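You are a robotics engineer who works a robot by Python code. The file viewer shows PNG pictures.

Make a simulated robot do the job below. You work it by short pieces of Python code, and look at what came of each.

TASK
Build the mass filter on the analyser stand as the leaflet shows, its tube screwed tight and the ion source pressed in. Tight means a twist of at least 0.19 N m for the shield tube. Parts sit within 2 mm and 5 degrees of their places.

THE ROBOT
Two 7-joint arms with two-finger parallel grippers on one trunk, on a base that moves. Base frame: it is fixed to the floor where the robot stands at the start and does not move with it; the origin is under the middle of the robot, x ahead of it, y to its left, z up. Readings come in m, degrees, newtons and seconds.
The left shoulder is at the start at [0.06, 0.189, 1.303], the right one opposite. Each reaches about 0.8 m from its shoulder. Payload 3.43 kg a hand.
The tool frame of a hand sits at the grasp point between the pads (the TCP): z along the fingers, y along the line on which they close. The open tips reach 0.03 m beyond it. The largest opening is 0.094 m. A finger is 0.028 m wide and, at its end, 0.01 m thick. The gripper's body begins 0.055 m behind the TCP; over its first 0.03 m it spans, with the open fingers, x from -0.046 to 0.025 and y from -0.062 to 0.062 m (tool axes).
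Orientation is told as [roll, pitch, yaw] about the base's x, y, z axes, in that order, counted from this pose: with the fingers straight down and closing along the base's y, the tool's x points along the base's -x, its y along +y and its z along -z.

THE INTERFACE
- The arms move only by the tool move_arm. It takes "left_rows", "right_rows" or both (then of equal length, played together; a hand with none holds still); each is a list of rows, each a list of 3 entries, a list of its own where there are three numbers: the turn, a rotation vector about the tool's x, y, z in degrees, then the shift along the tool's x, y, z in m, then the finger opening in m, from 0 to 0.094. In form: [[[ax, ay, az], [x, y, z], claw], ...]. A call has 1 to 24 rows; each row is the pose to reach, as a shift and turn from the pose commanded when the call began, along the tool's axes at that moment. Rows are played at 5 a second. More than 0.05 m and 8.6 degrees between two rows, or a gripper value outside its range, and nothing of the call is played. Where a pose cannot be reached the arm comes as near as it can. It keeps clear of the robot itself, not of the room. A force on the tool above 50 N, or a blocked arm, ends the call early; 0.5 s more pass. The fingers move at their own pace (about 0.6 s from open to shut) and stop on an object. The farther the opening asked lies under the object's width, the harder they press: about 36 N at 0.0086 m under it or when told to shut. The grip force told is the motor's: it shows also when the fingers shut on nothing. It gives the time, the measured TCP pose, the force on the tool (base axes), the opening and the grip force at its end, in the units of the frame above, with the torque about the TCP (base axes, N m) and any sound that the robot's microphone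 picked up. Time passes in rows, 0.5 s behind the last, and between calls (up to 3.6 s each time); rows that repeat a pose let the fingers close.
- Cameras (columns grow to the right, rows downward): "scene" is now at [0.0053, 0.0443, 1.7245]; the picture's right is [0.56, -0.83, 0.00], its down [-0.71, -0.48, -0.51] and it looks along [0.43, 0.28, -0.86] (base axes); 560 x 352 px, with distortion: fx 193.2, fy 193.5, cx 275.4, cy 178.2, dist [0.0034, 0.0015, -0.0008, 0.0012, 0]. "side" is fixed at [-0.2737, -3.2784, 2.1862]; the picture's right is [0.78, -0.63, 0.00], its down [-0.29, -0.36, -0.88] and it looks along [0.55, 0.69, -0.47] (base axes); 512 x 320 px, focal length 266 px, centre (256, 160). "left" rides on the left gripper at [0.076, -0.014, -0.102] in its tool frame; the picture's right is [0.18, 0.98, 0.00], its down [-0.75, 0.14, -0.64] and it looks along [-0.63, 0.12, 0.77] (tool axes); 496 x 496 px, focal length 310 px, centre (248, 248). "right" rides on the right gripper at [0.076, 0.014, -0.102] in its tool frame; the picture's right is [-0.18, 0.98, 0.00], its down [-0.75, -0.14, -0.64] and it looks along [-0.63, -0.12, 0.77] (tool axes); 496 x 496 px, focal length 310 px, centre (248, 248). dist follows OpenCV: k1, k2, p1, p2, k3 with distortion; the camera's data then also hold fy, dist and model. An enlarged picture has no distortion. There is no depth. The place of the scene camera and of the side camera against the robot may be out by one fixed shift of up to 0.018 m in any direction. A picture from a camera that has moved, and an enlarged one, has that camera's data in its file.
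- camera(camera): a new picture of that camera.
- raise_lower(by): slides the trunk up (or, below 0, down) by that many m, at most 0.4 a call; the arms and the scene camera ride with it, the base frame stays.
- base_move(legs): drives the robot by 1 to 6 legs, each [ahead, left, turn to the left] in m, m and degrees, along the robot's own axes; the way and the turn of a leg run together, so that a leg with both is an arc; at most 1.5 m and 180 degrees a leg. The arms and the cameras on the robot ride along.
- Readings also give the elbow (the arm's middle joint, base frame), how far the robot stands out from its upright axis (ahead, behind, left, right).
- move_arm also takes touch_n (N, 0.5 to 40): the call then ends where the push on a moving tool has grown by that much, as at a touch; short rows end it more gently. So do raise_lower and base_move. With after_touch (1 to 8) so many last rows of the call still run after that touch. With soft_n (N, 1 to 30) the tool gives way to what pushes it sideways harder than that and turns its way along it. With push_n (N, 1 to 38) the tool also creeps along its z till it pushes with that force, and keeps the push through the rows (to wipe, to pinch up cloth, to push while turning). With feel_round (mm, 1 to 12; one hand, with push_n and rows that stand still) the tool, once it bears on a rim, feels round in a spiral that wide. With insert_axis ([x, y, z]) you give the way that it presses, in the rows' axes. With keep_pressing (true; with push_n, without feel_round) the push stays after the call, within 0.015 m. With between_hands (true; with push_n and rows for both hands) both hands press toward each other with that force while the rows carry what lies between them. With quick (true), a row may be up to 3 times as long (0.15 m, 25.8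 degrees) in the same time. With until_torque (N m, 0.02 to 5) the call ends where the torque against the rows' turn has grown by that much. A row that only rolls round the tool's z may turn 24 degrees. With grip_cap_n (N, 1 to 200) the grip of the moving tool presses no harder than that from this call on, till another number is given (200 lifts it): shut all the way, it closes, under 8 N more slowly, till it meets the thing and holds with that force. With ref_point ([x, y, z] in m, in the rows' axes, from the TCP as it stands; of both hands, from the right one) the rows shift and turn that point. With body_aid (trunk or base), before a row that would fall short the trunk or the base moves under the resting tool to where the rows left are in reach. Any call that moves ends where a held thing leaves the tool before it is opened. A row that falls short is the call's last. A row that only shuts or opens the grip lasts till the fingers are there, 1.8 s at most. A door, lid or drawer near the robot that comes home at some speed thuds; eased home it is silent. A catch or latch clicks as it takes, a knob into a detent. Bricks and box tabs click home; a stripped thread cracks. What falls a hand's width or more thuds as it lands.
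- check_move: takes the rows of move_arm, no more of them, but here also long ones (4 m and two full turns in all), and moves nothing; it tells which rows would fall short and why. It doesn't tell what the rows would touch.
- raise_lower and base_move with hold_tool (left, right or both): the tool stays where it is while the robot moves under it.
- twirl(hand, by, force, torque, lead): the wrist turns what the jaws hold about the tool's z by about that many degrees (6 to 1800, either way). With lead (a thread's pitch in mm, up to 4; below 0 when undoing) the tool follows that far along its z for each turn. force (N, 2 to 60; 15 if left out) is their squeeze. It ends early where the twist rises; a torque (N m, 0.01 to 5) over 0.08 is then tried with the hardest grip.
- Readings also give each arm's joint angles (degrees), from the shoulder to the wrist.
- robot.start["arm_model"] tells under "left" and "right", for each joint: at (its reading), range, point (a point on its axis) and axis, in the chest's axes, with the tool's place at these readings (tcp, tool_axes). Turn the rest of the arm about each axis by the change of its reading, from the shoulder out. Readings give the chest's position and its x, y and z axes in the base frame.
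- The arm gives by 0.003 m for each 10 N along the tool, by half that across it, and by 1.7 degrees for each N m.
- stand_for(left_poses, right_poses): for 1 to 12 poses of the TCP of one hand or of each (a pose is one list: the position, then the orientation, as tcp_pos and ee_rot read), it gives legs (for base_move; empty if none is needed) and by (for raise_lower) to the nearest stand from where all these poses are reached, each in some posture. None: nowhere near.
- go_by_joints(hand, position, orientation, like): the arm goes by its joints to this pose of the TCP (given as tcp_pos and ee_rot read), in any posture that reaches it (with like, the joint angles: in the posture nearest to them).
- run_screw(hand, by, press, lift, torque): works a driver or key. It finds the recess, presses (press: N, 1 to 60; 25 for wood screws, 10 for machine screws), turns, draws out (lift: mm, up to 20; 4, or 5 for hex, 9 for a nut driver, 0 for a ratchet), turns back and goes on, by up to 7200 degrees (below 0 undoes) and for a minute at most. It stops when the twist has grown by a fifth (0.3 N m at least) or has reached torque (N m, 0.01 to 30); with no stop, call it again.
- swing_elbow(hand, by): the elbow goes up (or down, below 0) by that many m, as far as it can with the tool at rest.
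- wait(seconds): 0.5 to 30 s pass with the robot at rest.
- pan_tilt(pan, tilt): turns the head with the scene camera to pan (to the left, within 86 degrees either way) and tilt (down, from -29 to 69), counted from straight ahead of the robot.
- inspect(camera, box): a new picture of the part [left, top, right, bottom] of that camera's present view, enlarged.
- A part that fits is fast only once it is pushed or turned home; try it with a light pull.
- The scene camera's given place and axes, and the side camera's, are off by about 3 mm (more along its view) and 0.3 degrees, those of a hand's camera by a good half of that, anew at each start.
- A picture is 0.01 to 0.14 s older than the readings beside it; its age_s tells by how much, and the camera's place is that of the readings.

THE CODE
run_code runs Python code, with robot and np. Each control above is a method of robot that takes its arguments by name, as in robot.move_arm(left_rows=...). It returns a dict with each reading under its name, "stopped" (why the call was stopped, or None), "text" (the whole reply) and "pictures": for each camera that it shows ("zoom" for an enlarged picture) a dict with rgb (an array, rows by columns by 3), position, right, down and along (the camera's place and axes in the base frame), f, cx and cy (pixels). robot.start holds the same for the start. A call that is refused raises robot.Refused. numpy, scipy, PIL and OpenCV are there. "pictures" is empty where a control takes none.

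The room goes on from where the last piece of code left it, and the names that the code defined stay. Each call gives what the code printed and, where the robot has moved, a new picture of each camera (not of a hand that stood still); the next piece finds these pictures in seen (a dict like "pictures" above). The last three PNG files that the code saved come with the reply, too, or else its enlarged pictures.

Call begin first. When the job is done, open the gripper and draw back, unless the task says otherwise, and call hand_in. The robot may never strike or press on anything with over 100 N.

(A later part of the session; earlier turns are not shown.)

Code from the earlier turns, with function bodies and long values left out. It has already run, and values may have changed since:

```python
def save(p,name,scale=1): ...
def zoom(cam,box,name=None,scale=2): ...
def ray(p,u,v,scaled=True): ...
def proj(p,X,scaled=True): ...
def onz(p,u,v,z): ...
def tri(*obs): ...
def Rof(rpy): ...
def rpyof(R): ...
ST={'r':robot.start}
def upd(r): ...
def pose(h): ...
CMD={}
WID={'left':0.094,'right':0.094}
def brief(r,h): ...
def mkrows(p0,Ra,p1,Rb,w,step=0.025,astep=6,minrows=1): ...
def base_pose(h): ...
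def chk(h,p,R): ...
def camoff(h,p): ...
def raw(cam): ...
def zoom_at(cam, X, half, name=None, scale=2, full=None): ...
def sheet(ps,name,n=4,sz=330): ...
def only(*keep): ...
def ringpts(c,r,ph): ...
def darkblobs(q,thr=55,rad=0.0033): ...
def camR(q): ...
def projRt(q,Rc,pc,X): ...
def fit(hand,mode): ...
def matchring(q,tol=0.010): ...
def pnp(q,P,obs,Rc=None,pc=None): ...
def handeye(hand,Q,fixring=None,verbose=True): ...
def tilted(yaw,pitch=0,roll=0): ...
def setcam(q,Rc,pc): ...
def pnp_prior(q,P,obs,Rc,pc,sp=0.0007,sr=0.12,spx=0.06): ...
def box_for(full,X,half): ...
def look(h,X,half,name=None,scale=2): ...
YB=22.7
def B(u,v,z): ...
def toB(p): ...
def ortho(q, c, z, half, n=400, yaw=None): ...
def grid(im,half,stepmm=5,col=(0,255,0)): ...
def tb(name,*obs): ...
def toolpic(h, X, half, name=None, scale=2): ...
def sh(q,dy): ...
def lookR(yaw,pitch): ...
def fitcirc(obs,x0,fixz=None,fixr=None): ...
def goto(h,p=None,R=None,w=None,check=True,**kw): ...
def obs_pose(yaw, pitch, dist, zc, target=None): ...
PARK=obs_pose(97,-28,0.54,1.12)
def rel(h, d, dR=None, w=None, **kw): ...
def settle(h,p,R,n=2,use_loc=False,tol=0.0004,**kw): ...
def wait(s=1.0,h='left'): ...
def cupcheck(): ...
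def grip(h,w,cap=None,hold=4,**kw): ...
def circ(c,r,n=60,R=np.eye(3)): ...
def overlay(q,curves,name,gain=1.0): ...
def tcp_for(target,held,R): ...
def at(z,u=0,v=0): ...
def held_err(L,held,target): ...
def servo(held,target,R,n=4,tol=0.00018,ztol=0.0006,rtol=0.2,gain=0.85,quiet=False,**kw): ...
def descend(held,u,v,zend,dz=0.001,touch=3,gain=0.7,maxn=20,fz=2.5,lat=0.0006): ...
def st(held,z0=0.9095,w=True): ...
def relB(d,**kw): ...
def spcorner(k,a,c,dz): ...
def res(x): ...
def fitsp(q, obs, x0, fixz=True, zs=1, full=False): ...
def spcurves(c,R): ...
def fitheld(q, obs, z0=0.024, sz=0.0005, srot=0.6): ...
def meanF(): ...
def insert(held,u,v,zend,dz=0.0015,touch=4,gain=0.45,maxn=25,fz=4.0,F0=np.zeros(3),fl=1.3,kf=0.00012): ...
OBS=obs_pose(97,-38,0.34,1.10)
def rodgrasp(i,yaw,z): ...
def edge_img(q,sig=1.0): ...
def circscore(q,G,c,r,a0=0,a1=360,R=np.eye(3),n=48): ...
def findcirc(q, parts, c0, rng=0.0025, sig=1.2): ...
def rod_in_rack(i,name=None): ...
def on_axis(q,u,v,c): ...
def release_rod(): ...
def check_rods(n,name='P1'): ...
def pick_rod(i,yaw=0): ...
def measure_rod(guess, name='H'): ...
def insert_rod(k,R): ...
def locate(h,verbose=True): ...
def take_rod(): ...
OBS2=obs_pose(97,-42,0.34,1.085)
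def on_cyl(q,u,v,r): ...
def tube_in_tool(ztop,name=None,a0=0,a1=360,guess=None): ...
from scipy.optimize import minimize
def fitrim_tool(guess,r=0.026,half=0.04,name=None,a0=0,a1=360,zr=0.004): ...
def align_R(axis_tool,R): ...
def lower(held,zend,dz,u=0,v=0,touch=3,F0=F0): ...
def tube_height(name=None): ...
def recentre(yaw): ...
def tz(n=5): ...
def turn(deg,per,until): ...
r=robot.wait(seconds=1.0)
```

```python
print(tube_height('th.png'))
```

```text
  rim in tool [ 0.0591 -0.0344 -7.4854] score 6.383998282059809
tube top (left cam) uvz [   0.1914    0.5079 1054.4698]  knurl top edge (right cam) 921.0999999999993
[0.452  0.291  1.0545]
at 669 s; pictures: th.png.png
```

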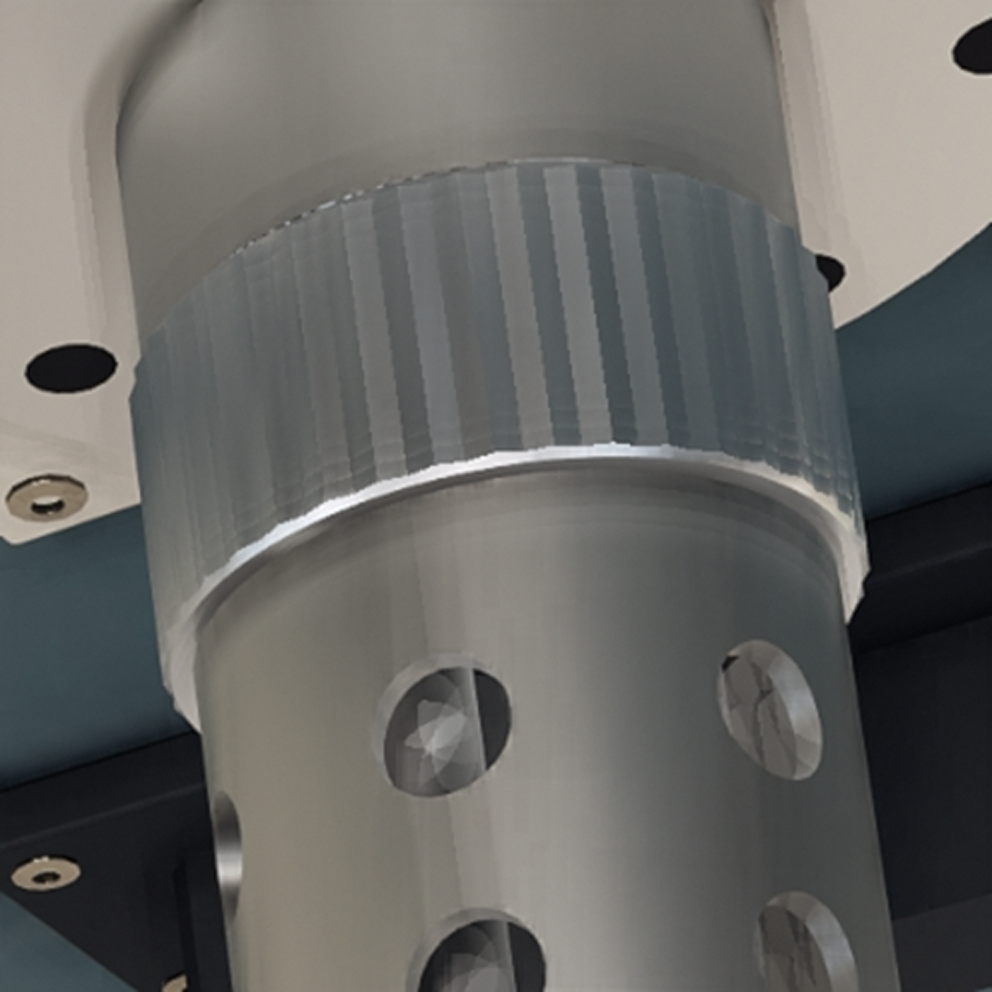

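```python
r=turn(48,2,0.10)
print(tz(4))
```

```text
turned 8.5 t=670.8 left p=[0.452, 0.291, 1.0458] rot=[0.1, 0.1, -54.7] F=[0.6, 1.0, 0.3] T=[0.03, 0.03, -0.06] w=0.0515 g=14.4 stop=stopped in row 5 (left hand): the torque grew by the amount asked; the commanded pose is now the measured one []
(array([ 0.0175, -0.0275, -0.09  ]), array([-0.09, -0.11, -0.07, -0.09]))
at 673 s; pictures: scene, left, side
```

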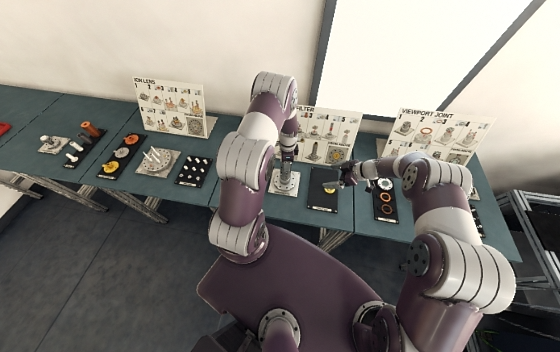

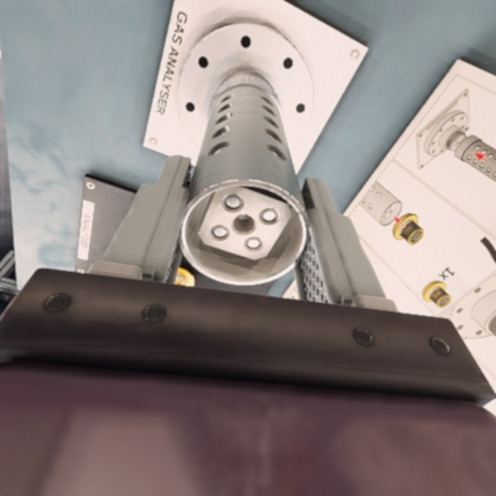

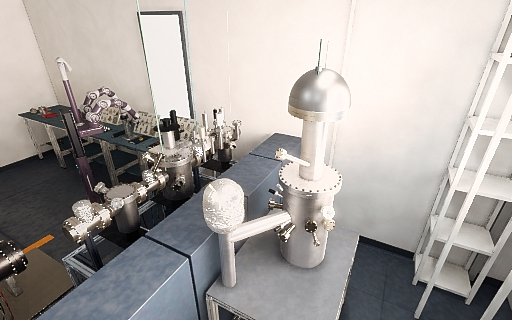

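```python
def nudge(deg):
    rows=[[[0,0,deg*min(1,(i+1)/2)],[0,0,0],0.0] for i in range(3)]
    r=upd(robot.move_arm(left_rows=rows)); CMD.pop('left',None)
    t0=r['left_torque'][2]
    T,Ts=tz(3)
    snd=[l for l in r['text'].split('\n') if 'sound' in l or 'heard' in l]
    print('yaw',ST['r']['left_ee_rot'][2],'j7',ST['r']['left_joint angles'][-1],'Tz end',t0,Ts,'mean %.3f'%T[2],'F',ST['r']['left_mean force'],snd, r['stopped'])
    return T[2]
for i in range(4):
    t=nudge(0.7)
    if abs(t)>0.2: break
```

```text
yaw -55.0 j7 -69.5 Tz end 0.09 [0.06 0.08 0.12] mean 0.087 F [3.65, -1.56, 0.23] [] None
yaw -55.9 j7 -70.3 Tz end 0.14 [0.12 0.11 0.13] mean 0.120 F [2.23, 1.01, 0.38] [] None
yaw -56.5 j7 -70.8 Tz end 0.11 [0.08 0.16 0.14] mean 0.127 F [2.26, 0.97, 0.65] [] None
yaw -57.3 j7 -71.7 Tz end 0.11 [0.15 0.15 0.07] mean 0.123 F [-1.42, -1.44, 0.09] [] None
at 682 s; pictures: scene, side
```

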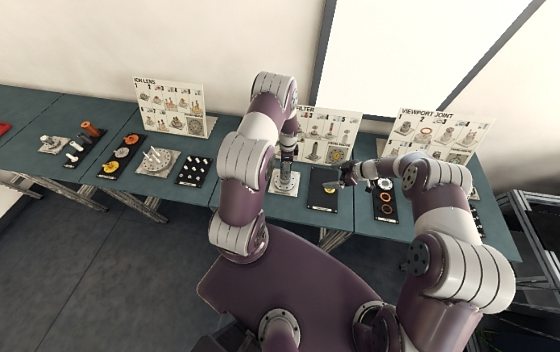

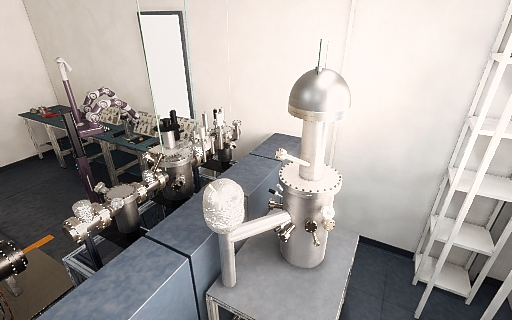

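```python
q0=toolpic('left',np.array([0.02,0,0.05]),0.04,'tw0')
for i in range(6):
    t=nudge(2.0)
    if abs(t)>0.25: break
q1=toolpic('left',np.array([0.02,0,0.05]),0.04,'tw1')
```

```text
yaw -59.0 j7 -73.5 Tz end 0.16 [0.14 0.16 0.11] mean 0.137 F [-1.82, -1.86, 0.38] [] None
yaw -61.3 j7 -75.6 Tz end 0.22 [0.21 0.2  0.17] mean 0.193 F [-1.48, -1.37, 0.05] [] None
yaw -63.0 j7 -77.6 Tz end 0.21 [0.19 0.22 0.22] mean 0.210 F [0.04, -4.27, 0.26] [] None
yaw -65.0 j7 -79.7 Tz end 0.22 [0.19 0.2  0.19] mean 0.193 F [-0.71, -3.14, 0.33] [] None
yaw -67.1 j7 -81.4 Tz end 0.26 [0.24 0.19 0.22] mean 0.217 F [-1.44, -1.8, -0.12] [] None
yaw -69.0 j7 -83.4 Tz end 0.25 [0.19 0.2  0.18] mean 0.190 F [-1.32, -1.74, -0.5] [] None
at 696 s; pictures: scene, left, side, tw0.png, tw1.png
```

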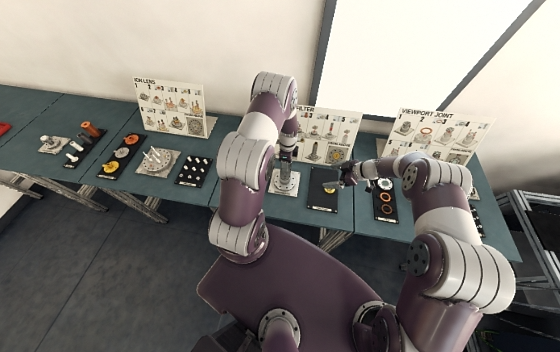

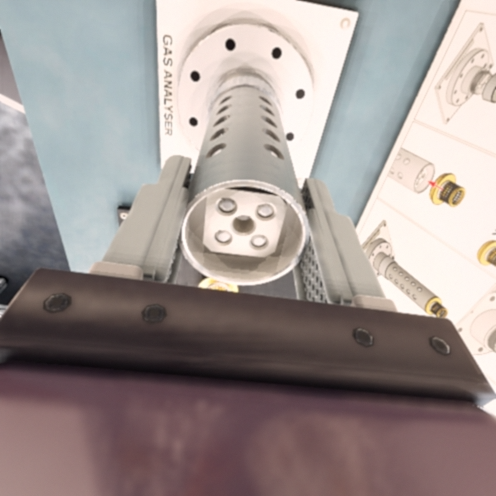

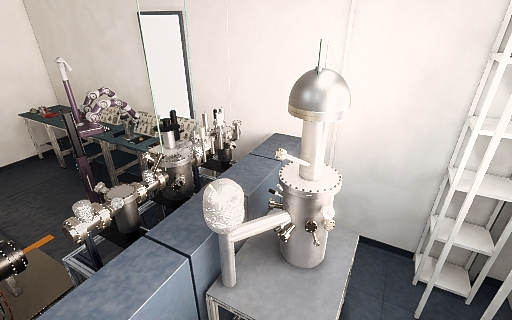

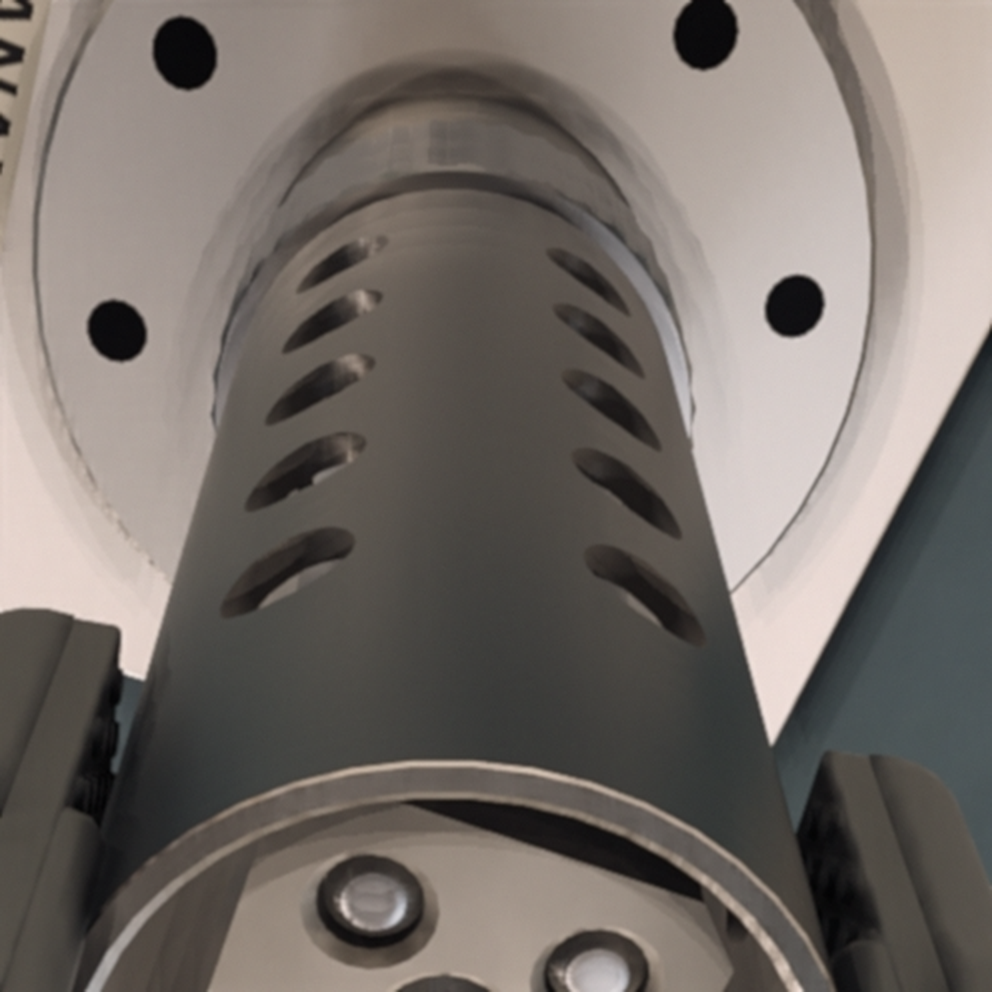

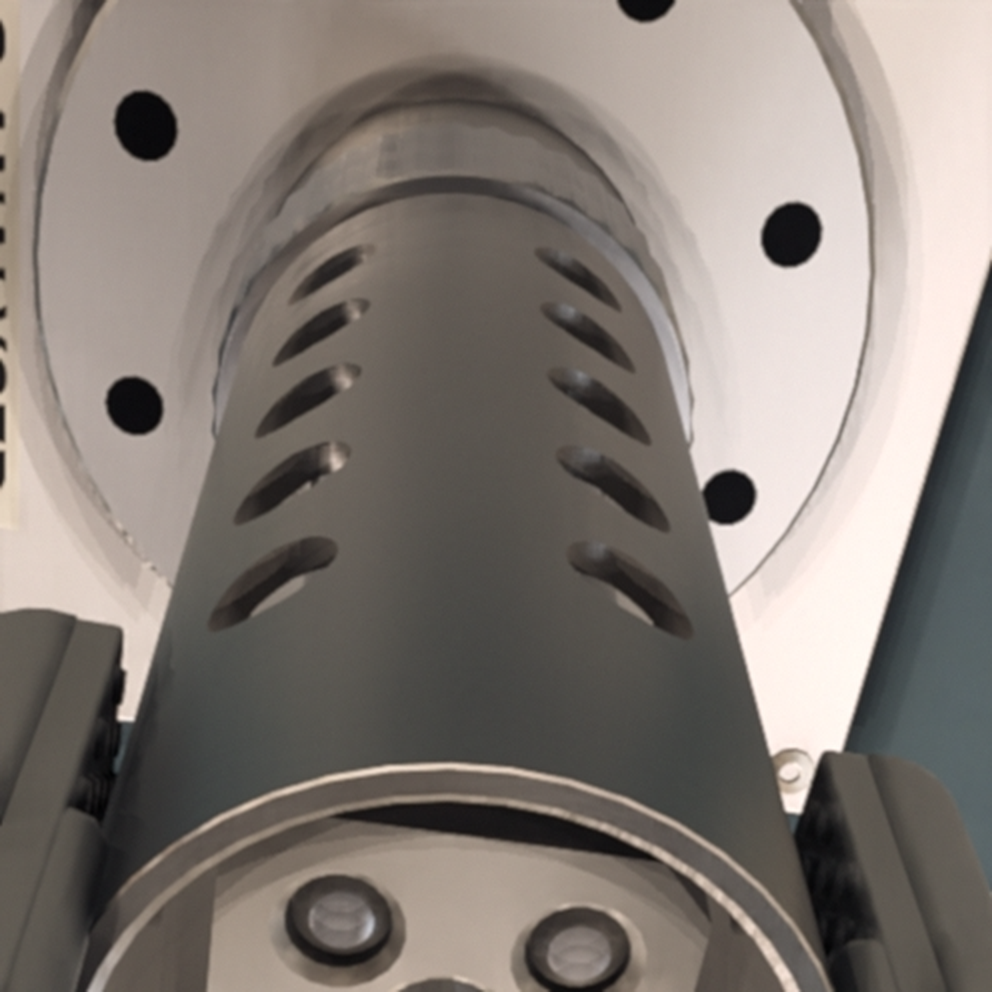

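```python
r=grip('left',0.0,cap=28,hold=5)
print(tz(3))
for i in range(6):
    t=nudge(1.5)
    if abs(t)>0.29: break
q2=toolpic('left',np.array([0.02,0,0.05]),0.04,'tw2')
```

```text
t=696.7 left p=[0.4518, 0.2913, 1.0459] rot=[0.0, 0.1, -69.2] F=[-0.6, -1.7, 0.4] T=[0.0, -0.02, 0.27] w=0.0512 g=28.8 stop=None
(array([ 0.0267, -0.03  ,  0.26  ]), array([0.26, 0.26, 0.26]))
yaw -70.6 j7 -84.8 Tz end 0.26 [0.24 0.2  0.26] mean 0.233 F [-0.97, -1.85, -0.05] [] None
yaw -72.1 j7 -86.5 Tz end 0.34 [0.25 0.29 0.28] mean 0.273 F [0.1, -4.14, -0.04] [] None
yaw -73.4 j7 -87.6 Tz end 0.23 [0.24 0.28 0.31] mean 0.277 F [-1.36, -1.56, -0.2] [] None
yaw -75.1 j7 -89.4 Tz end 0.29 [0.29 0.29 0.27] mean 0.283 F [-1.68, -4.94, 0.09] [] None
yaw -76.3 j7 -90.5 Tz end 0.35 [0.32 0.34 0.32] mean 0.327 F [-1.54, -1.92, -0.35] [] None
at 709 s; pictures: scene, left, side, tw2.png
```

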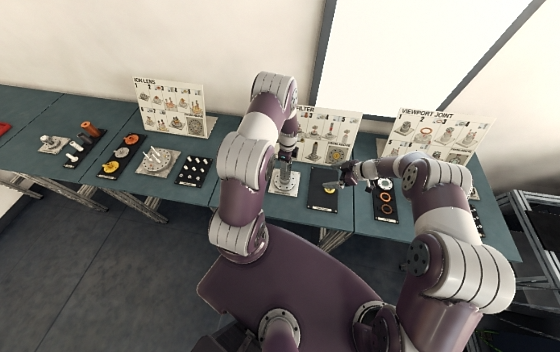

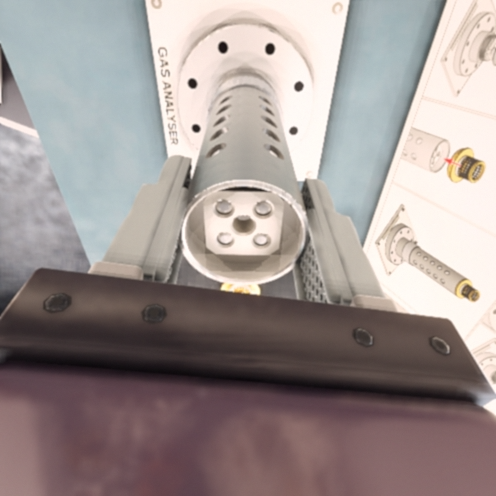

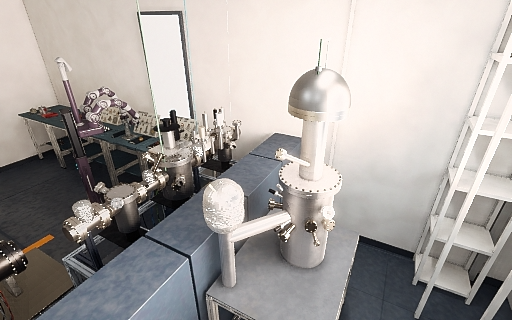

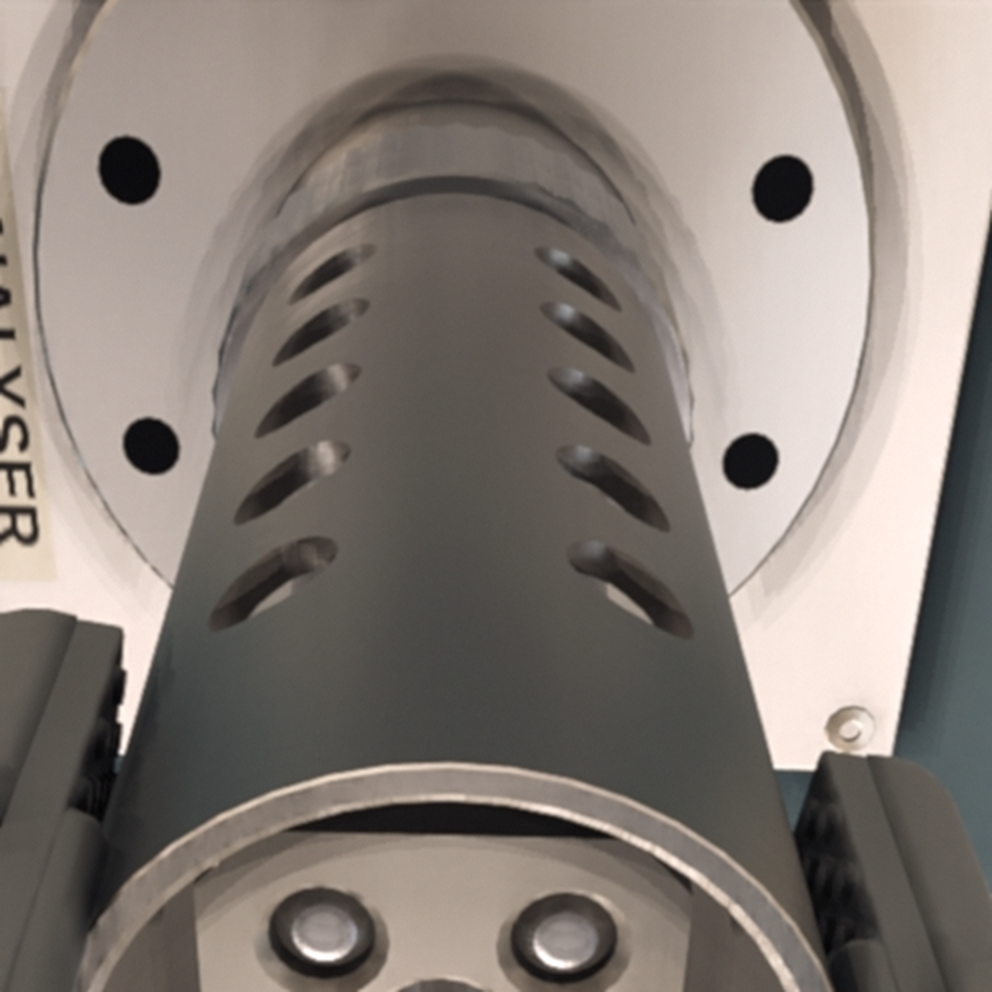

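```python
print('held',tz(6))
r=grip('left',0.072,hold=5)
print('free',tz(6))
X=tube_height('th2')
r=rel('left',[0,0,0.07],step=0.01,hold=2)
```

```text
held (array([ 0.04  , -0.0367,  0.3   ]), array([0.32, 0.29, 0.3 , 0.28, 0.29, 0.32]))
t=714.4 left p=[0.4516, 0.2914, 1.0466] rot=[-0.1, 0.1, -76.9] F=[-0.3, 0.0, 0.3] T=[-0.02, -0.03, -0.05] w=0.0719 g=0.1 stop=None
free (array([-0.0117,  0.0067,  0.01  ]), array([-0.02,  0.02,  0.  ,  0.01,  0.02,  0.03]))
  rim in tool [-0.4825  0.0839 -6.4748] score 7.170660442927347
tube top (left cam) uvz [  -0.0917   -0.1591 1054.1967]  knurl top edge (right cam) 920.8999999999994
t=719.3 left p=[0.4524, 0.2904, 1.1169] rot=[0.0, 0.2, -77.0] F=[0.7, 0.6, 0.5] T=[-0.01, 0.0, 0.03] w=0.0719 g=0.0 stop=None
at 719 s; pictures: scene, left, side, th2.png
```

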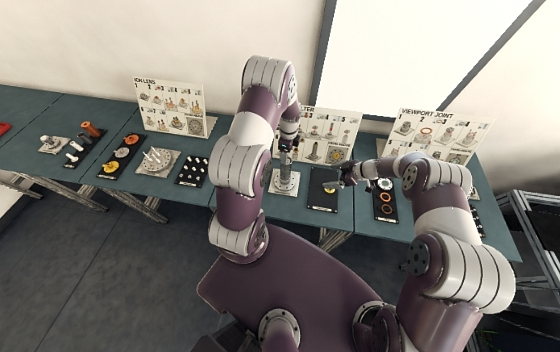

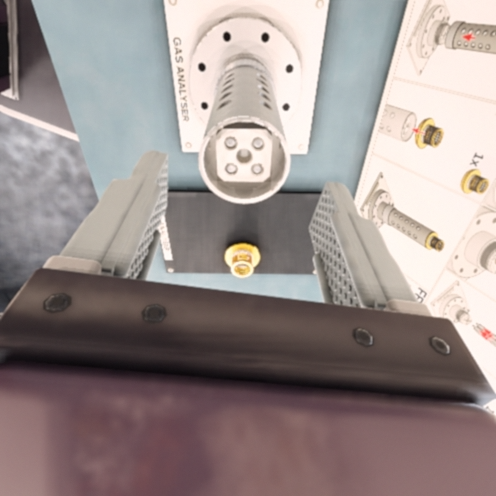

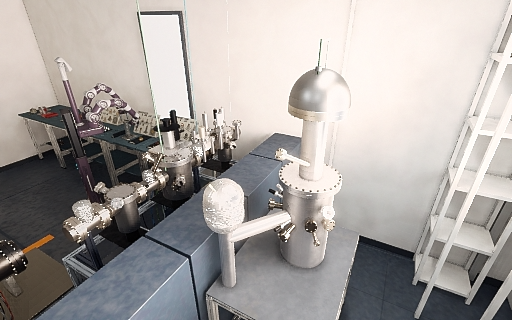

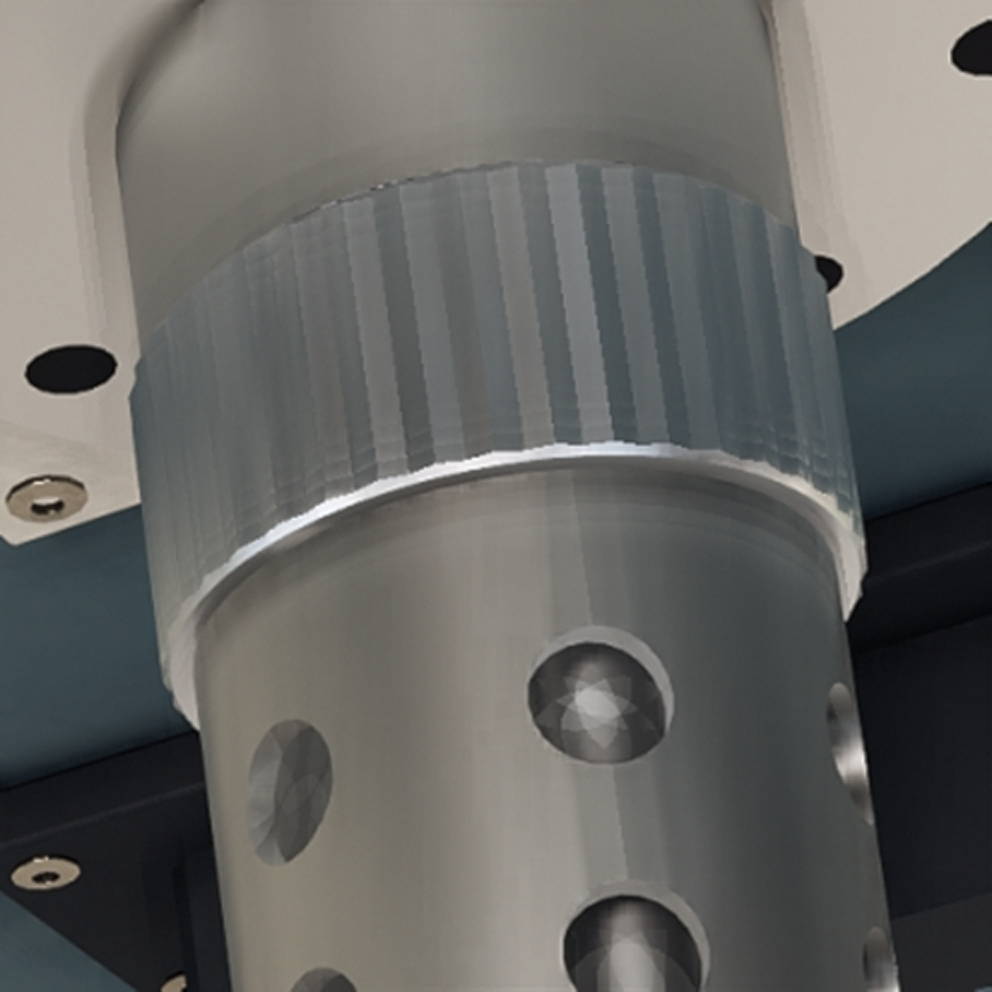

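```python
z=robot.inspect(camera='left',box=[360,90,496,270])
from PIL import Image
Image.fromarray(z['pictures']['zoom']['rgb']).rotate(90,expand=True).save('leaf7.png')
q=look('left',at(1.054),0.035,'mouth')
print(PARK, OBS, OBS2)
r=goto('right',*PARK,hold=1)
```

```text
loc left: n=6 e=0.036 tcp=[ 452.5  290.8 1116.2] rpy=[ -0.08   0.14 -76.89] (read [ 452.4  290.4 1116.9])
(array([ 0.5177, -0.1296,  1.0656]), array([[ 0.1076, -0.9925, -0.0572],
       [-0.8764, -0.1219,  0.466 ],
       [-0.4695,  0.    , -0.8829]])) (array([0.4924, 0.0765, 1.0664]), array([[ 0.096 , -0.9925, -0.075 ],
       [-0.7821, -0.1219,  0.6111],
       [-0.6157,  0.    , -0.788 ]])) (array([0.4921, 0.0785, 1.0601]), array([[ 0.0906, -0.9925, -0.0815],
       [-0.7376, -0.1219,  0.6641],
       [-0.6691,  0.    , -0.7431]]))
t=721.8 right p=[0.5163, -0.1313, 1.0646] rot=[-0.1, -28.0, 97.0] F=[-0.3, -0.5, -0.4] T=[0.0, 0.01, 0.01] w=0.0942 g=0.1 stop=None
at 722 s; pictures: scene, right, side, leaf7.png, mouth.png
```

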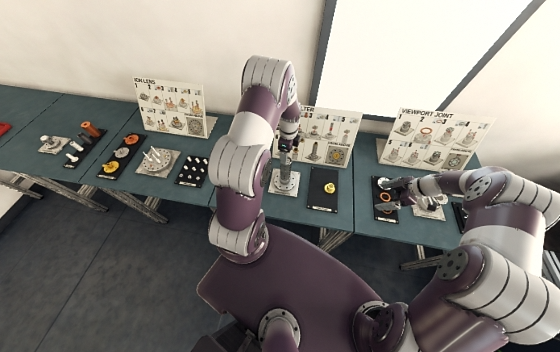

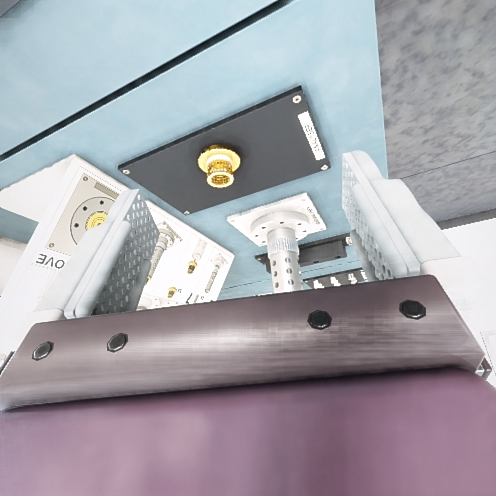

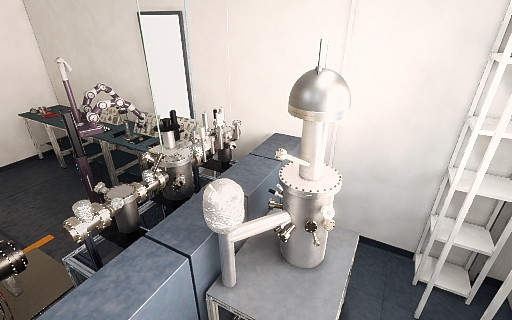

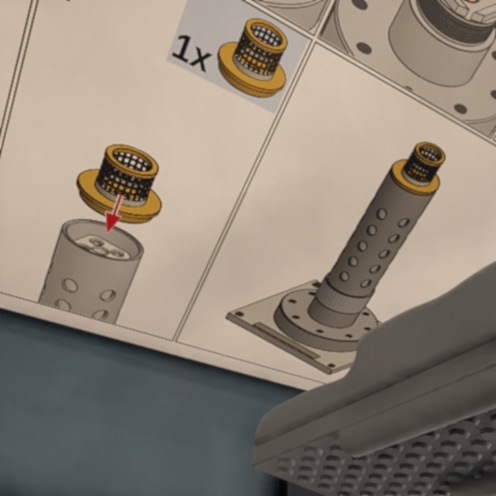

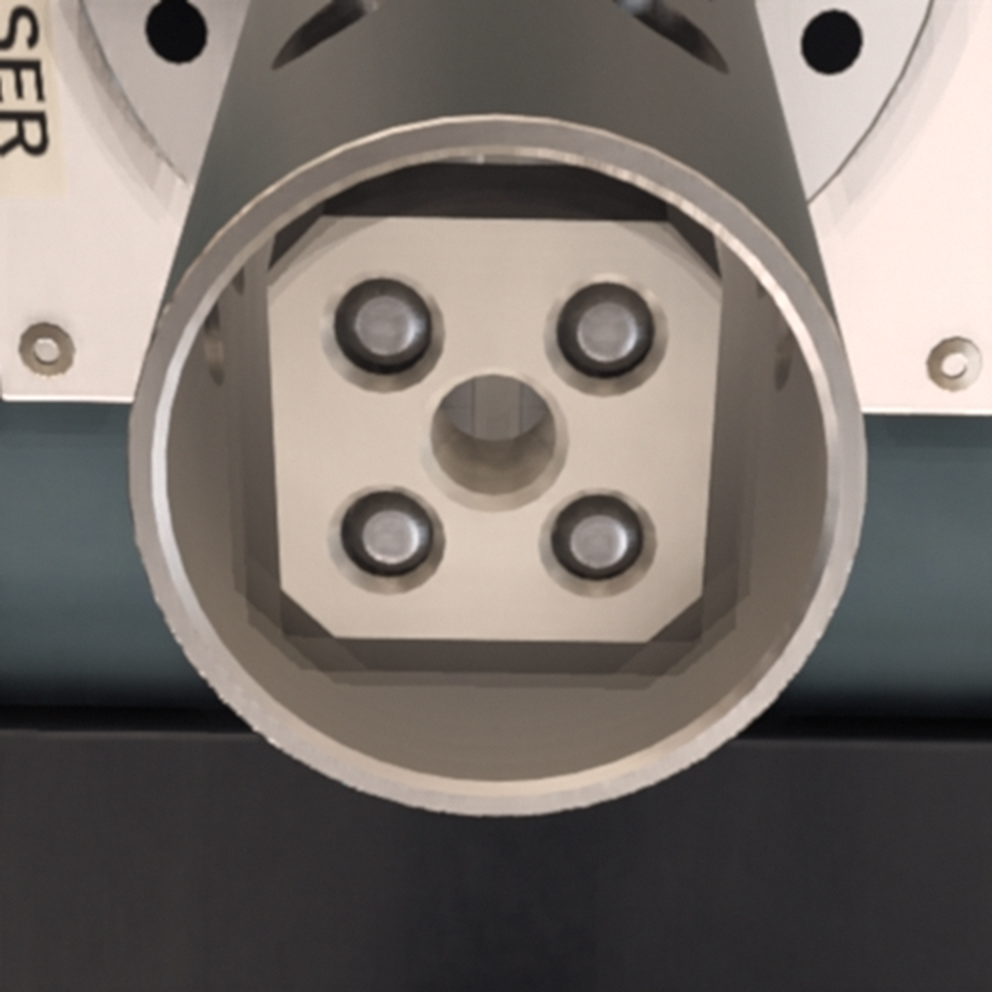

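```python
RI=tilted(YB)
r=goto('left',at(1.125,-0.002,-0.10),tilted(YB-50),astep=8,hold=1)
r=goto('left',at(1.10,-0.002,-0.2355),RI,astep=8,hold=1)
r=goto('left',at(0.98,-0.002,-0.2355),RI,hold=3,step=0.015)
q=look('left',at(0.88,-0.002,-0.2355),0.04,'ion0')
```

```text
t=724.1 left p=[0.4859, 0.199, 1.1249] rot=[-0.2, -0.2, -27.4] F=[0.5, -1.1, -0.5] T=[-0.01, 0.01, 0.05] w=0.0719 g=0.0 stop=None
t=726.2 left p=[0.5419, 0.0742, 1.0999] rot=[0.1, 0.1, 22.9] F=[-0.7, -0.2, 0.2] T=[0.0, 0.01, 0.02] w=0.0719 g=0.1 stop=None
t=728.4 left p=[0.5399, 0.0726, 0.9783] rot=[0.1, 0.2, 22.9] F=[0.8, 0.1, 0.5] T=[0.0, 0.03, 0.0] w=0.0719 g=0.1 stop=None
 loc left: n=2 e=0.023 tcp=[539.9  71.4 978.7] rpy=[ 0.15  0.12 22.85] (read [539.9  72.6 978.3])
at 728 s; pictures: scene, left, side, ion0.png
```

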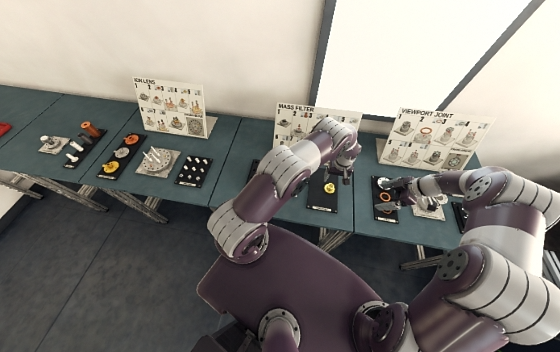

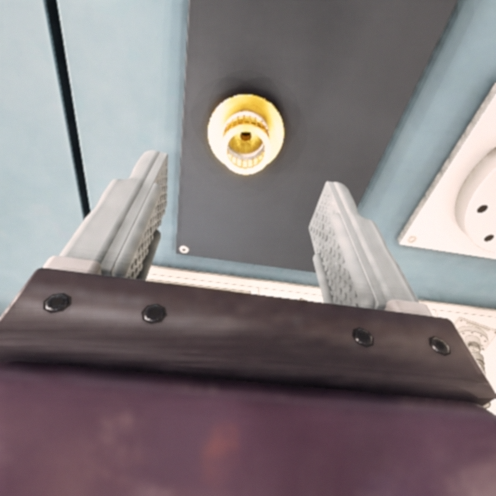

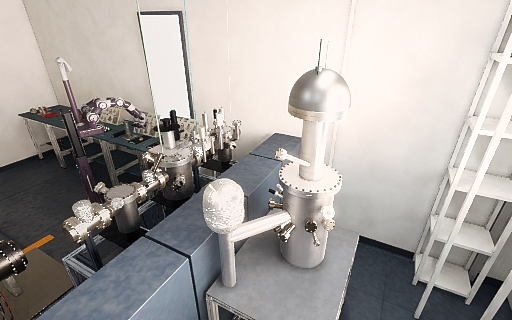

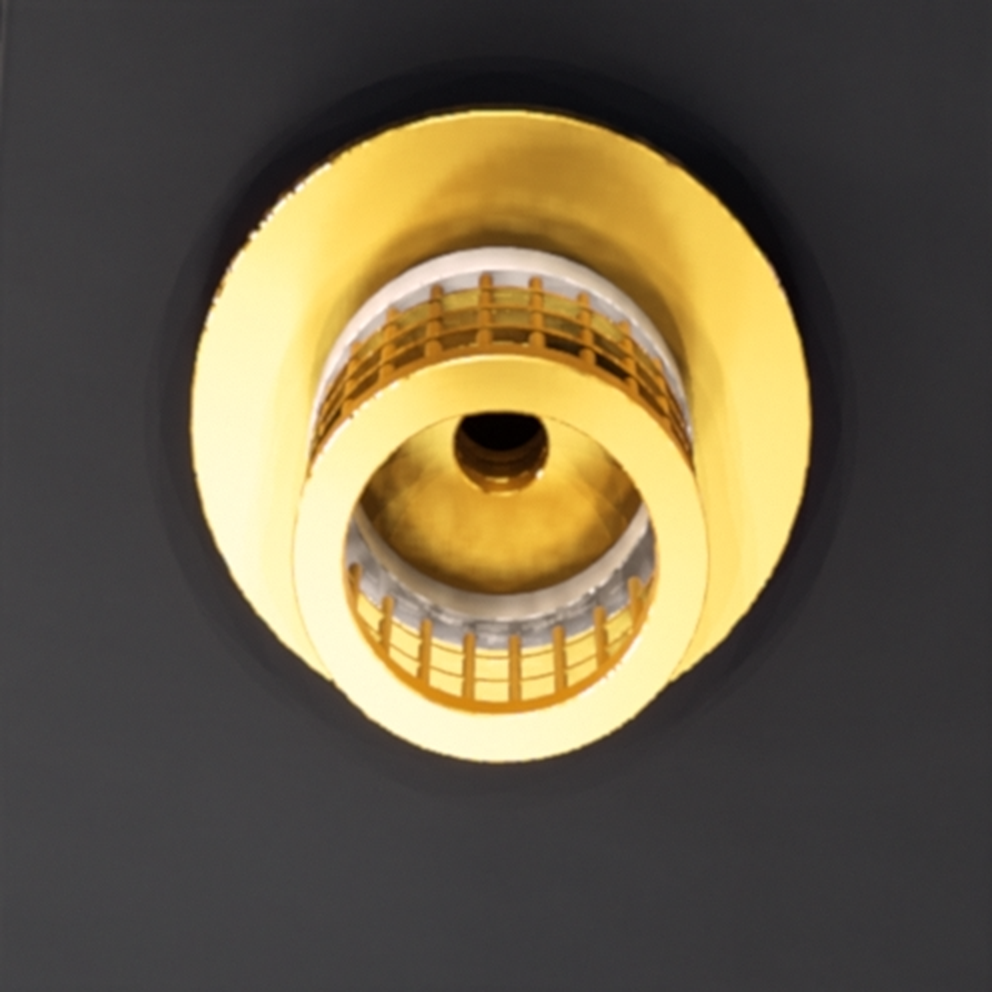

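```python
L=locate('left')
qI=q
c,s=findcirc(q,[(0,0.016,0,360),(0,0.012,0,360)],at(0.894,-0.002,-0.2355)); print(toB(c)*1000,s)
G=edge_img(q,1.0)
# flange: same axis; find z and r
best=max((circscore(q,G,np.r_[c[:2],z],r,YB+70,YB+290),z,r) for z in np.arange(0.862,0.874,0.0002) for r in np.arange(0.024,0.028,0.0001)); print(best)
overlay(q,[circ(c,0.016),circ(c,0.012),circ(np.r_[c[:2],best[1]],best[2])],'ion1')
ION=c.copy(); FZ,FR=best[1:]
q2=look('right',np.r_[c[:2],0.877],0.04)
overlay(q2,[circ(c,0.016),circ(c,0.012),circ(np.r_[c[:2],best[1]],best[2]),(circ(np.r_[c[:2],0.859],0.0235),(255,0,0))],'ion2')
```

```text
[  -1.7287 -235.1365  894.    ] 12.564342145182511
(np.float64(8.89781775739179), np.float64(0.8679999999999993), np.float64(0.026099999999999988))
at 728 s; pictures: ion1.png, ion2.png
```

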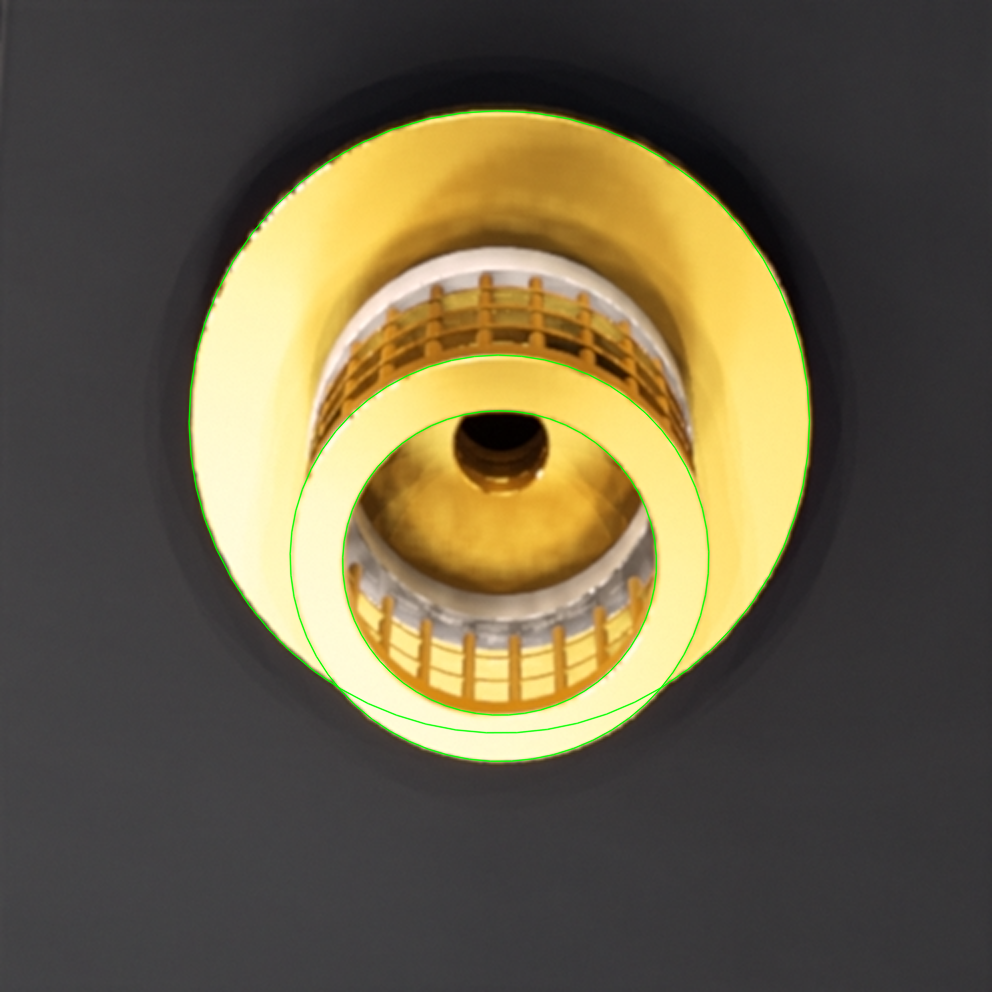

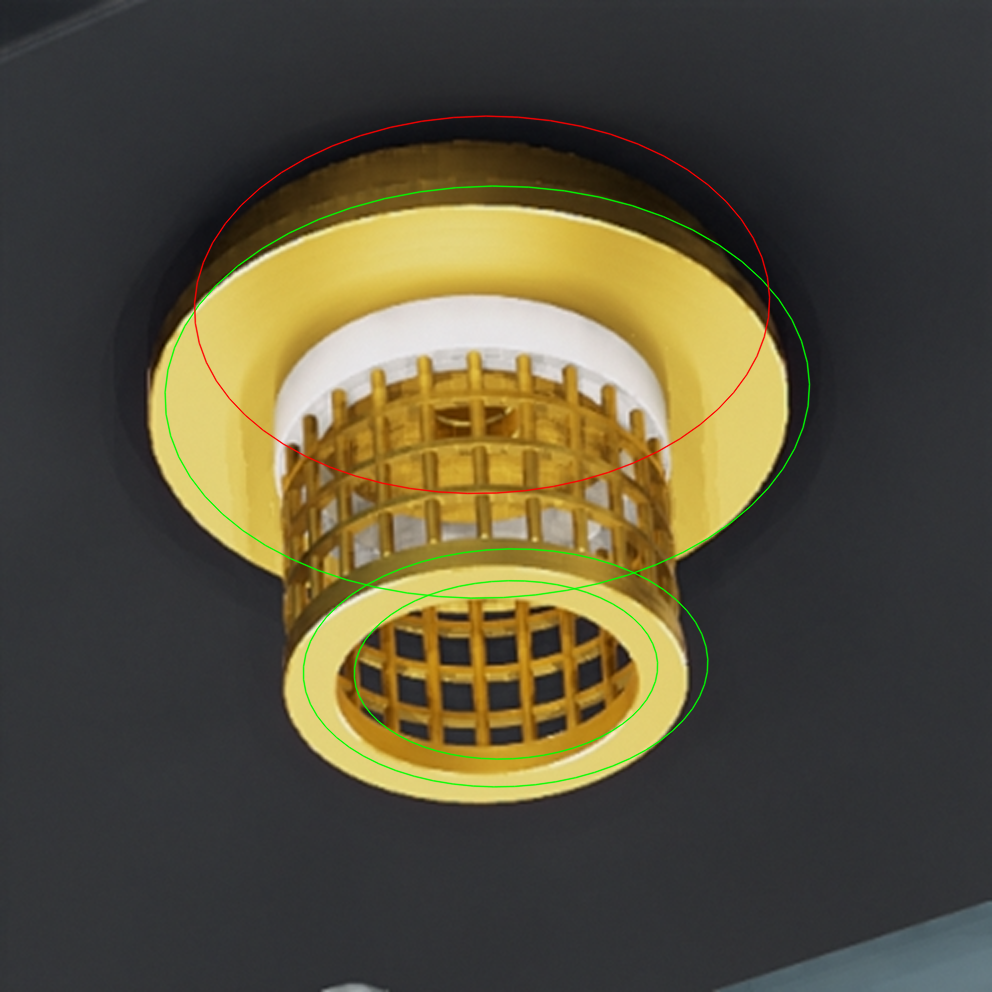

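```python
def ion_tool(guess,name=None,rng=0.003):
    q=toolpic('left',guess,0.035)
    G=edge_img(q,1.5); cam=q['position']; best=None
    sc=lambda G,c,n=48: circscore(q,G,c,0.016,0,360,n=n)+circscore(q,G,c,0.012,0,360,n=n)
    for dz in np.arange(-0.003,0.0031,0.001):
        c0=cam+(guess-cam)*((guess[2]+dz-cam[2])/(guess[2]-cam[2]))
        for dx in np.arange(-rng,rng+1e-9,0.0003):
            for dy in np.arange(-rng,rng+1e-9,0.0003):
                c=c0+[dx,dy,0]; s=sc(G,c)
                if best is None or s>best[0]: best=(s,c)
    G=edge_img(q,1.0)
    o=minimize(lambda x:-sc(G,x/1000,120),best[1]*1000,method='Nelder-Mead',options=dict(xatol=0.005,fatol=1e-4,initial_simplex=best[1]*1000+np.vstack([np.zeros(3),np.eye(3)*0.3])))
    c=o.x/1000; print('  ring in tool',(c*1000).round(2),'score %.2f'%-o.fun)
    if name: overlay(q,[circ(c,0.016),circ(c,0.012),circ(c+[0,0,0.026],0.026)],name)
    return c,q
r=goto('left',np.r_[ION[:2],0.935],RI,w=0.058,hold=3,step=0.008,touch_n=4)
t,R=pose('left')
c,_=ion_tool(R.T@(ION-t),'ion3')
print(t+R@c, ION)
```

```text
t=731.0 left p=[0.5406, 0.0732, 0.9338] rot=[-0.1, 0.1, 23.0] F=[-0.2, 0.2, 0.2] T=[0.02, 0.01, 0.0] w=0.0585 g=0.1 stop=None
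  ring in tool [-0.36  0.33 40.2 ] score 13.82
[0.5408 0.0735 0.8936] [0.5411 0.0729 0.894 ]
at 731 s; pictures: scene, left, side, ion3.png
```

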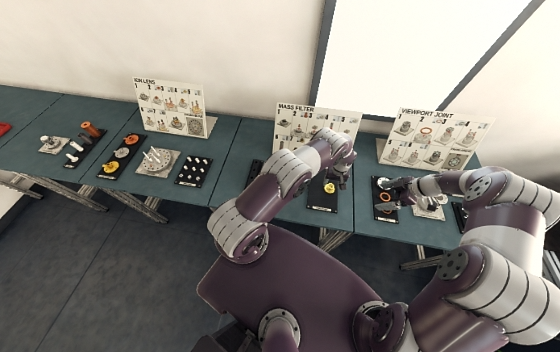

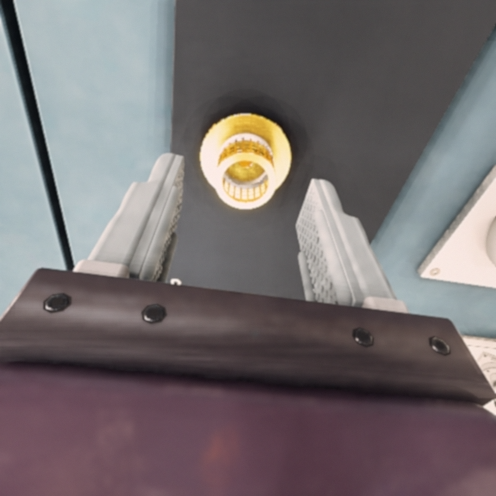

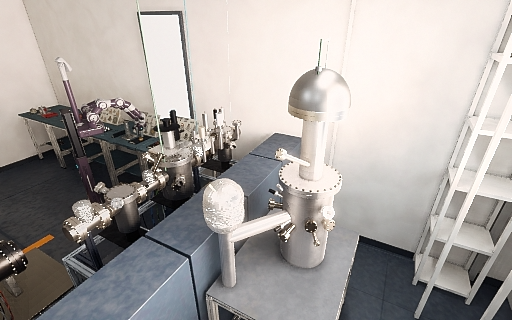

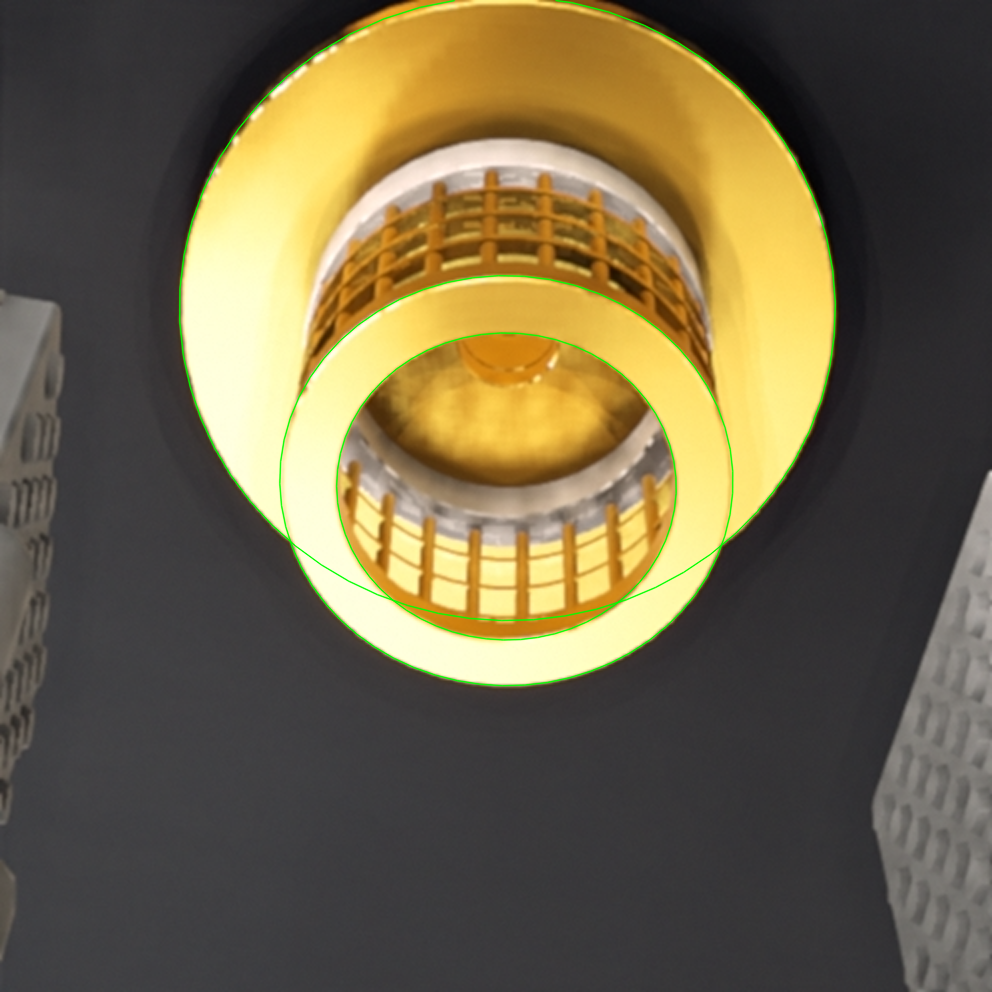

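```python
tgt=np.array([0,-0.0002,0.0058])
r=rel('left',RI@(c-tgt-[0,0,0.004]),hold=3,step=0.004,touch_n=3)
c,_=ion_tool(tgt+[0,0,0.004])
for i in range(3):
    e=c-tgt
    if np.linalg.norm(e[:2])<0.0004 and abs(e[2])<0.0006: break
    r=rel('left',RI@(e*[0.7,0.7,0.9]),hold=3,step=0.002,touch_n=3)
    c,_=ion_tool(tgt,'ion4')
```

```text
t=733.4 left p=[0.5411, 0.0746, 0.9045] rot=[-0.1, 0.1, 23.0] F=[-0.3, 0.0, 0.2] T=[0.01, 0.02, 0.01] w=0.0585 g=0.1 stop=None
  ring in tool [ 0.9  -0.73  9.43] score 13.79
t=734.6 left p=[0.5418, 0.073, 0.9002] rot=[-0.1, 0.1, 23.0] F=[-0.3, -0.2, 1.0] T=[-0.01, -0.01, -0.01] w=0.0585 g=0.2 stop=None
  ring in tool [0.32 0.23 5.94] score 13.48
t=735.6 left p=[0.5418, 0.073, 0.9002] rot=[-0.1, 0.1, 23.0] F=[-0.1, -0.5, 0.9] T=[0.0, 0.01, 0.0] w=0.0585 g=0.1 stop=None
  ring in tool [0.35 0.24 6.  ] score 14.09
t=736.6 left p=[0.5416, 0.0731, 0.9012] rot=[-0.1, 0.1, 23.0] F=[0.1, 0.2, 0.2] T=[-0.01, 0.02, 0.01] w=0.0585 g=0.0 stop=None
  ring in tool [-0.07 -0.65  5.97] score 13.75
at 737 s; pictures: scene, left, side, ion4.png
```

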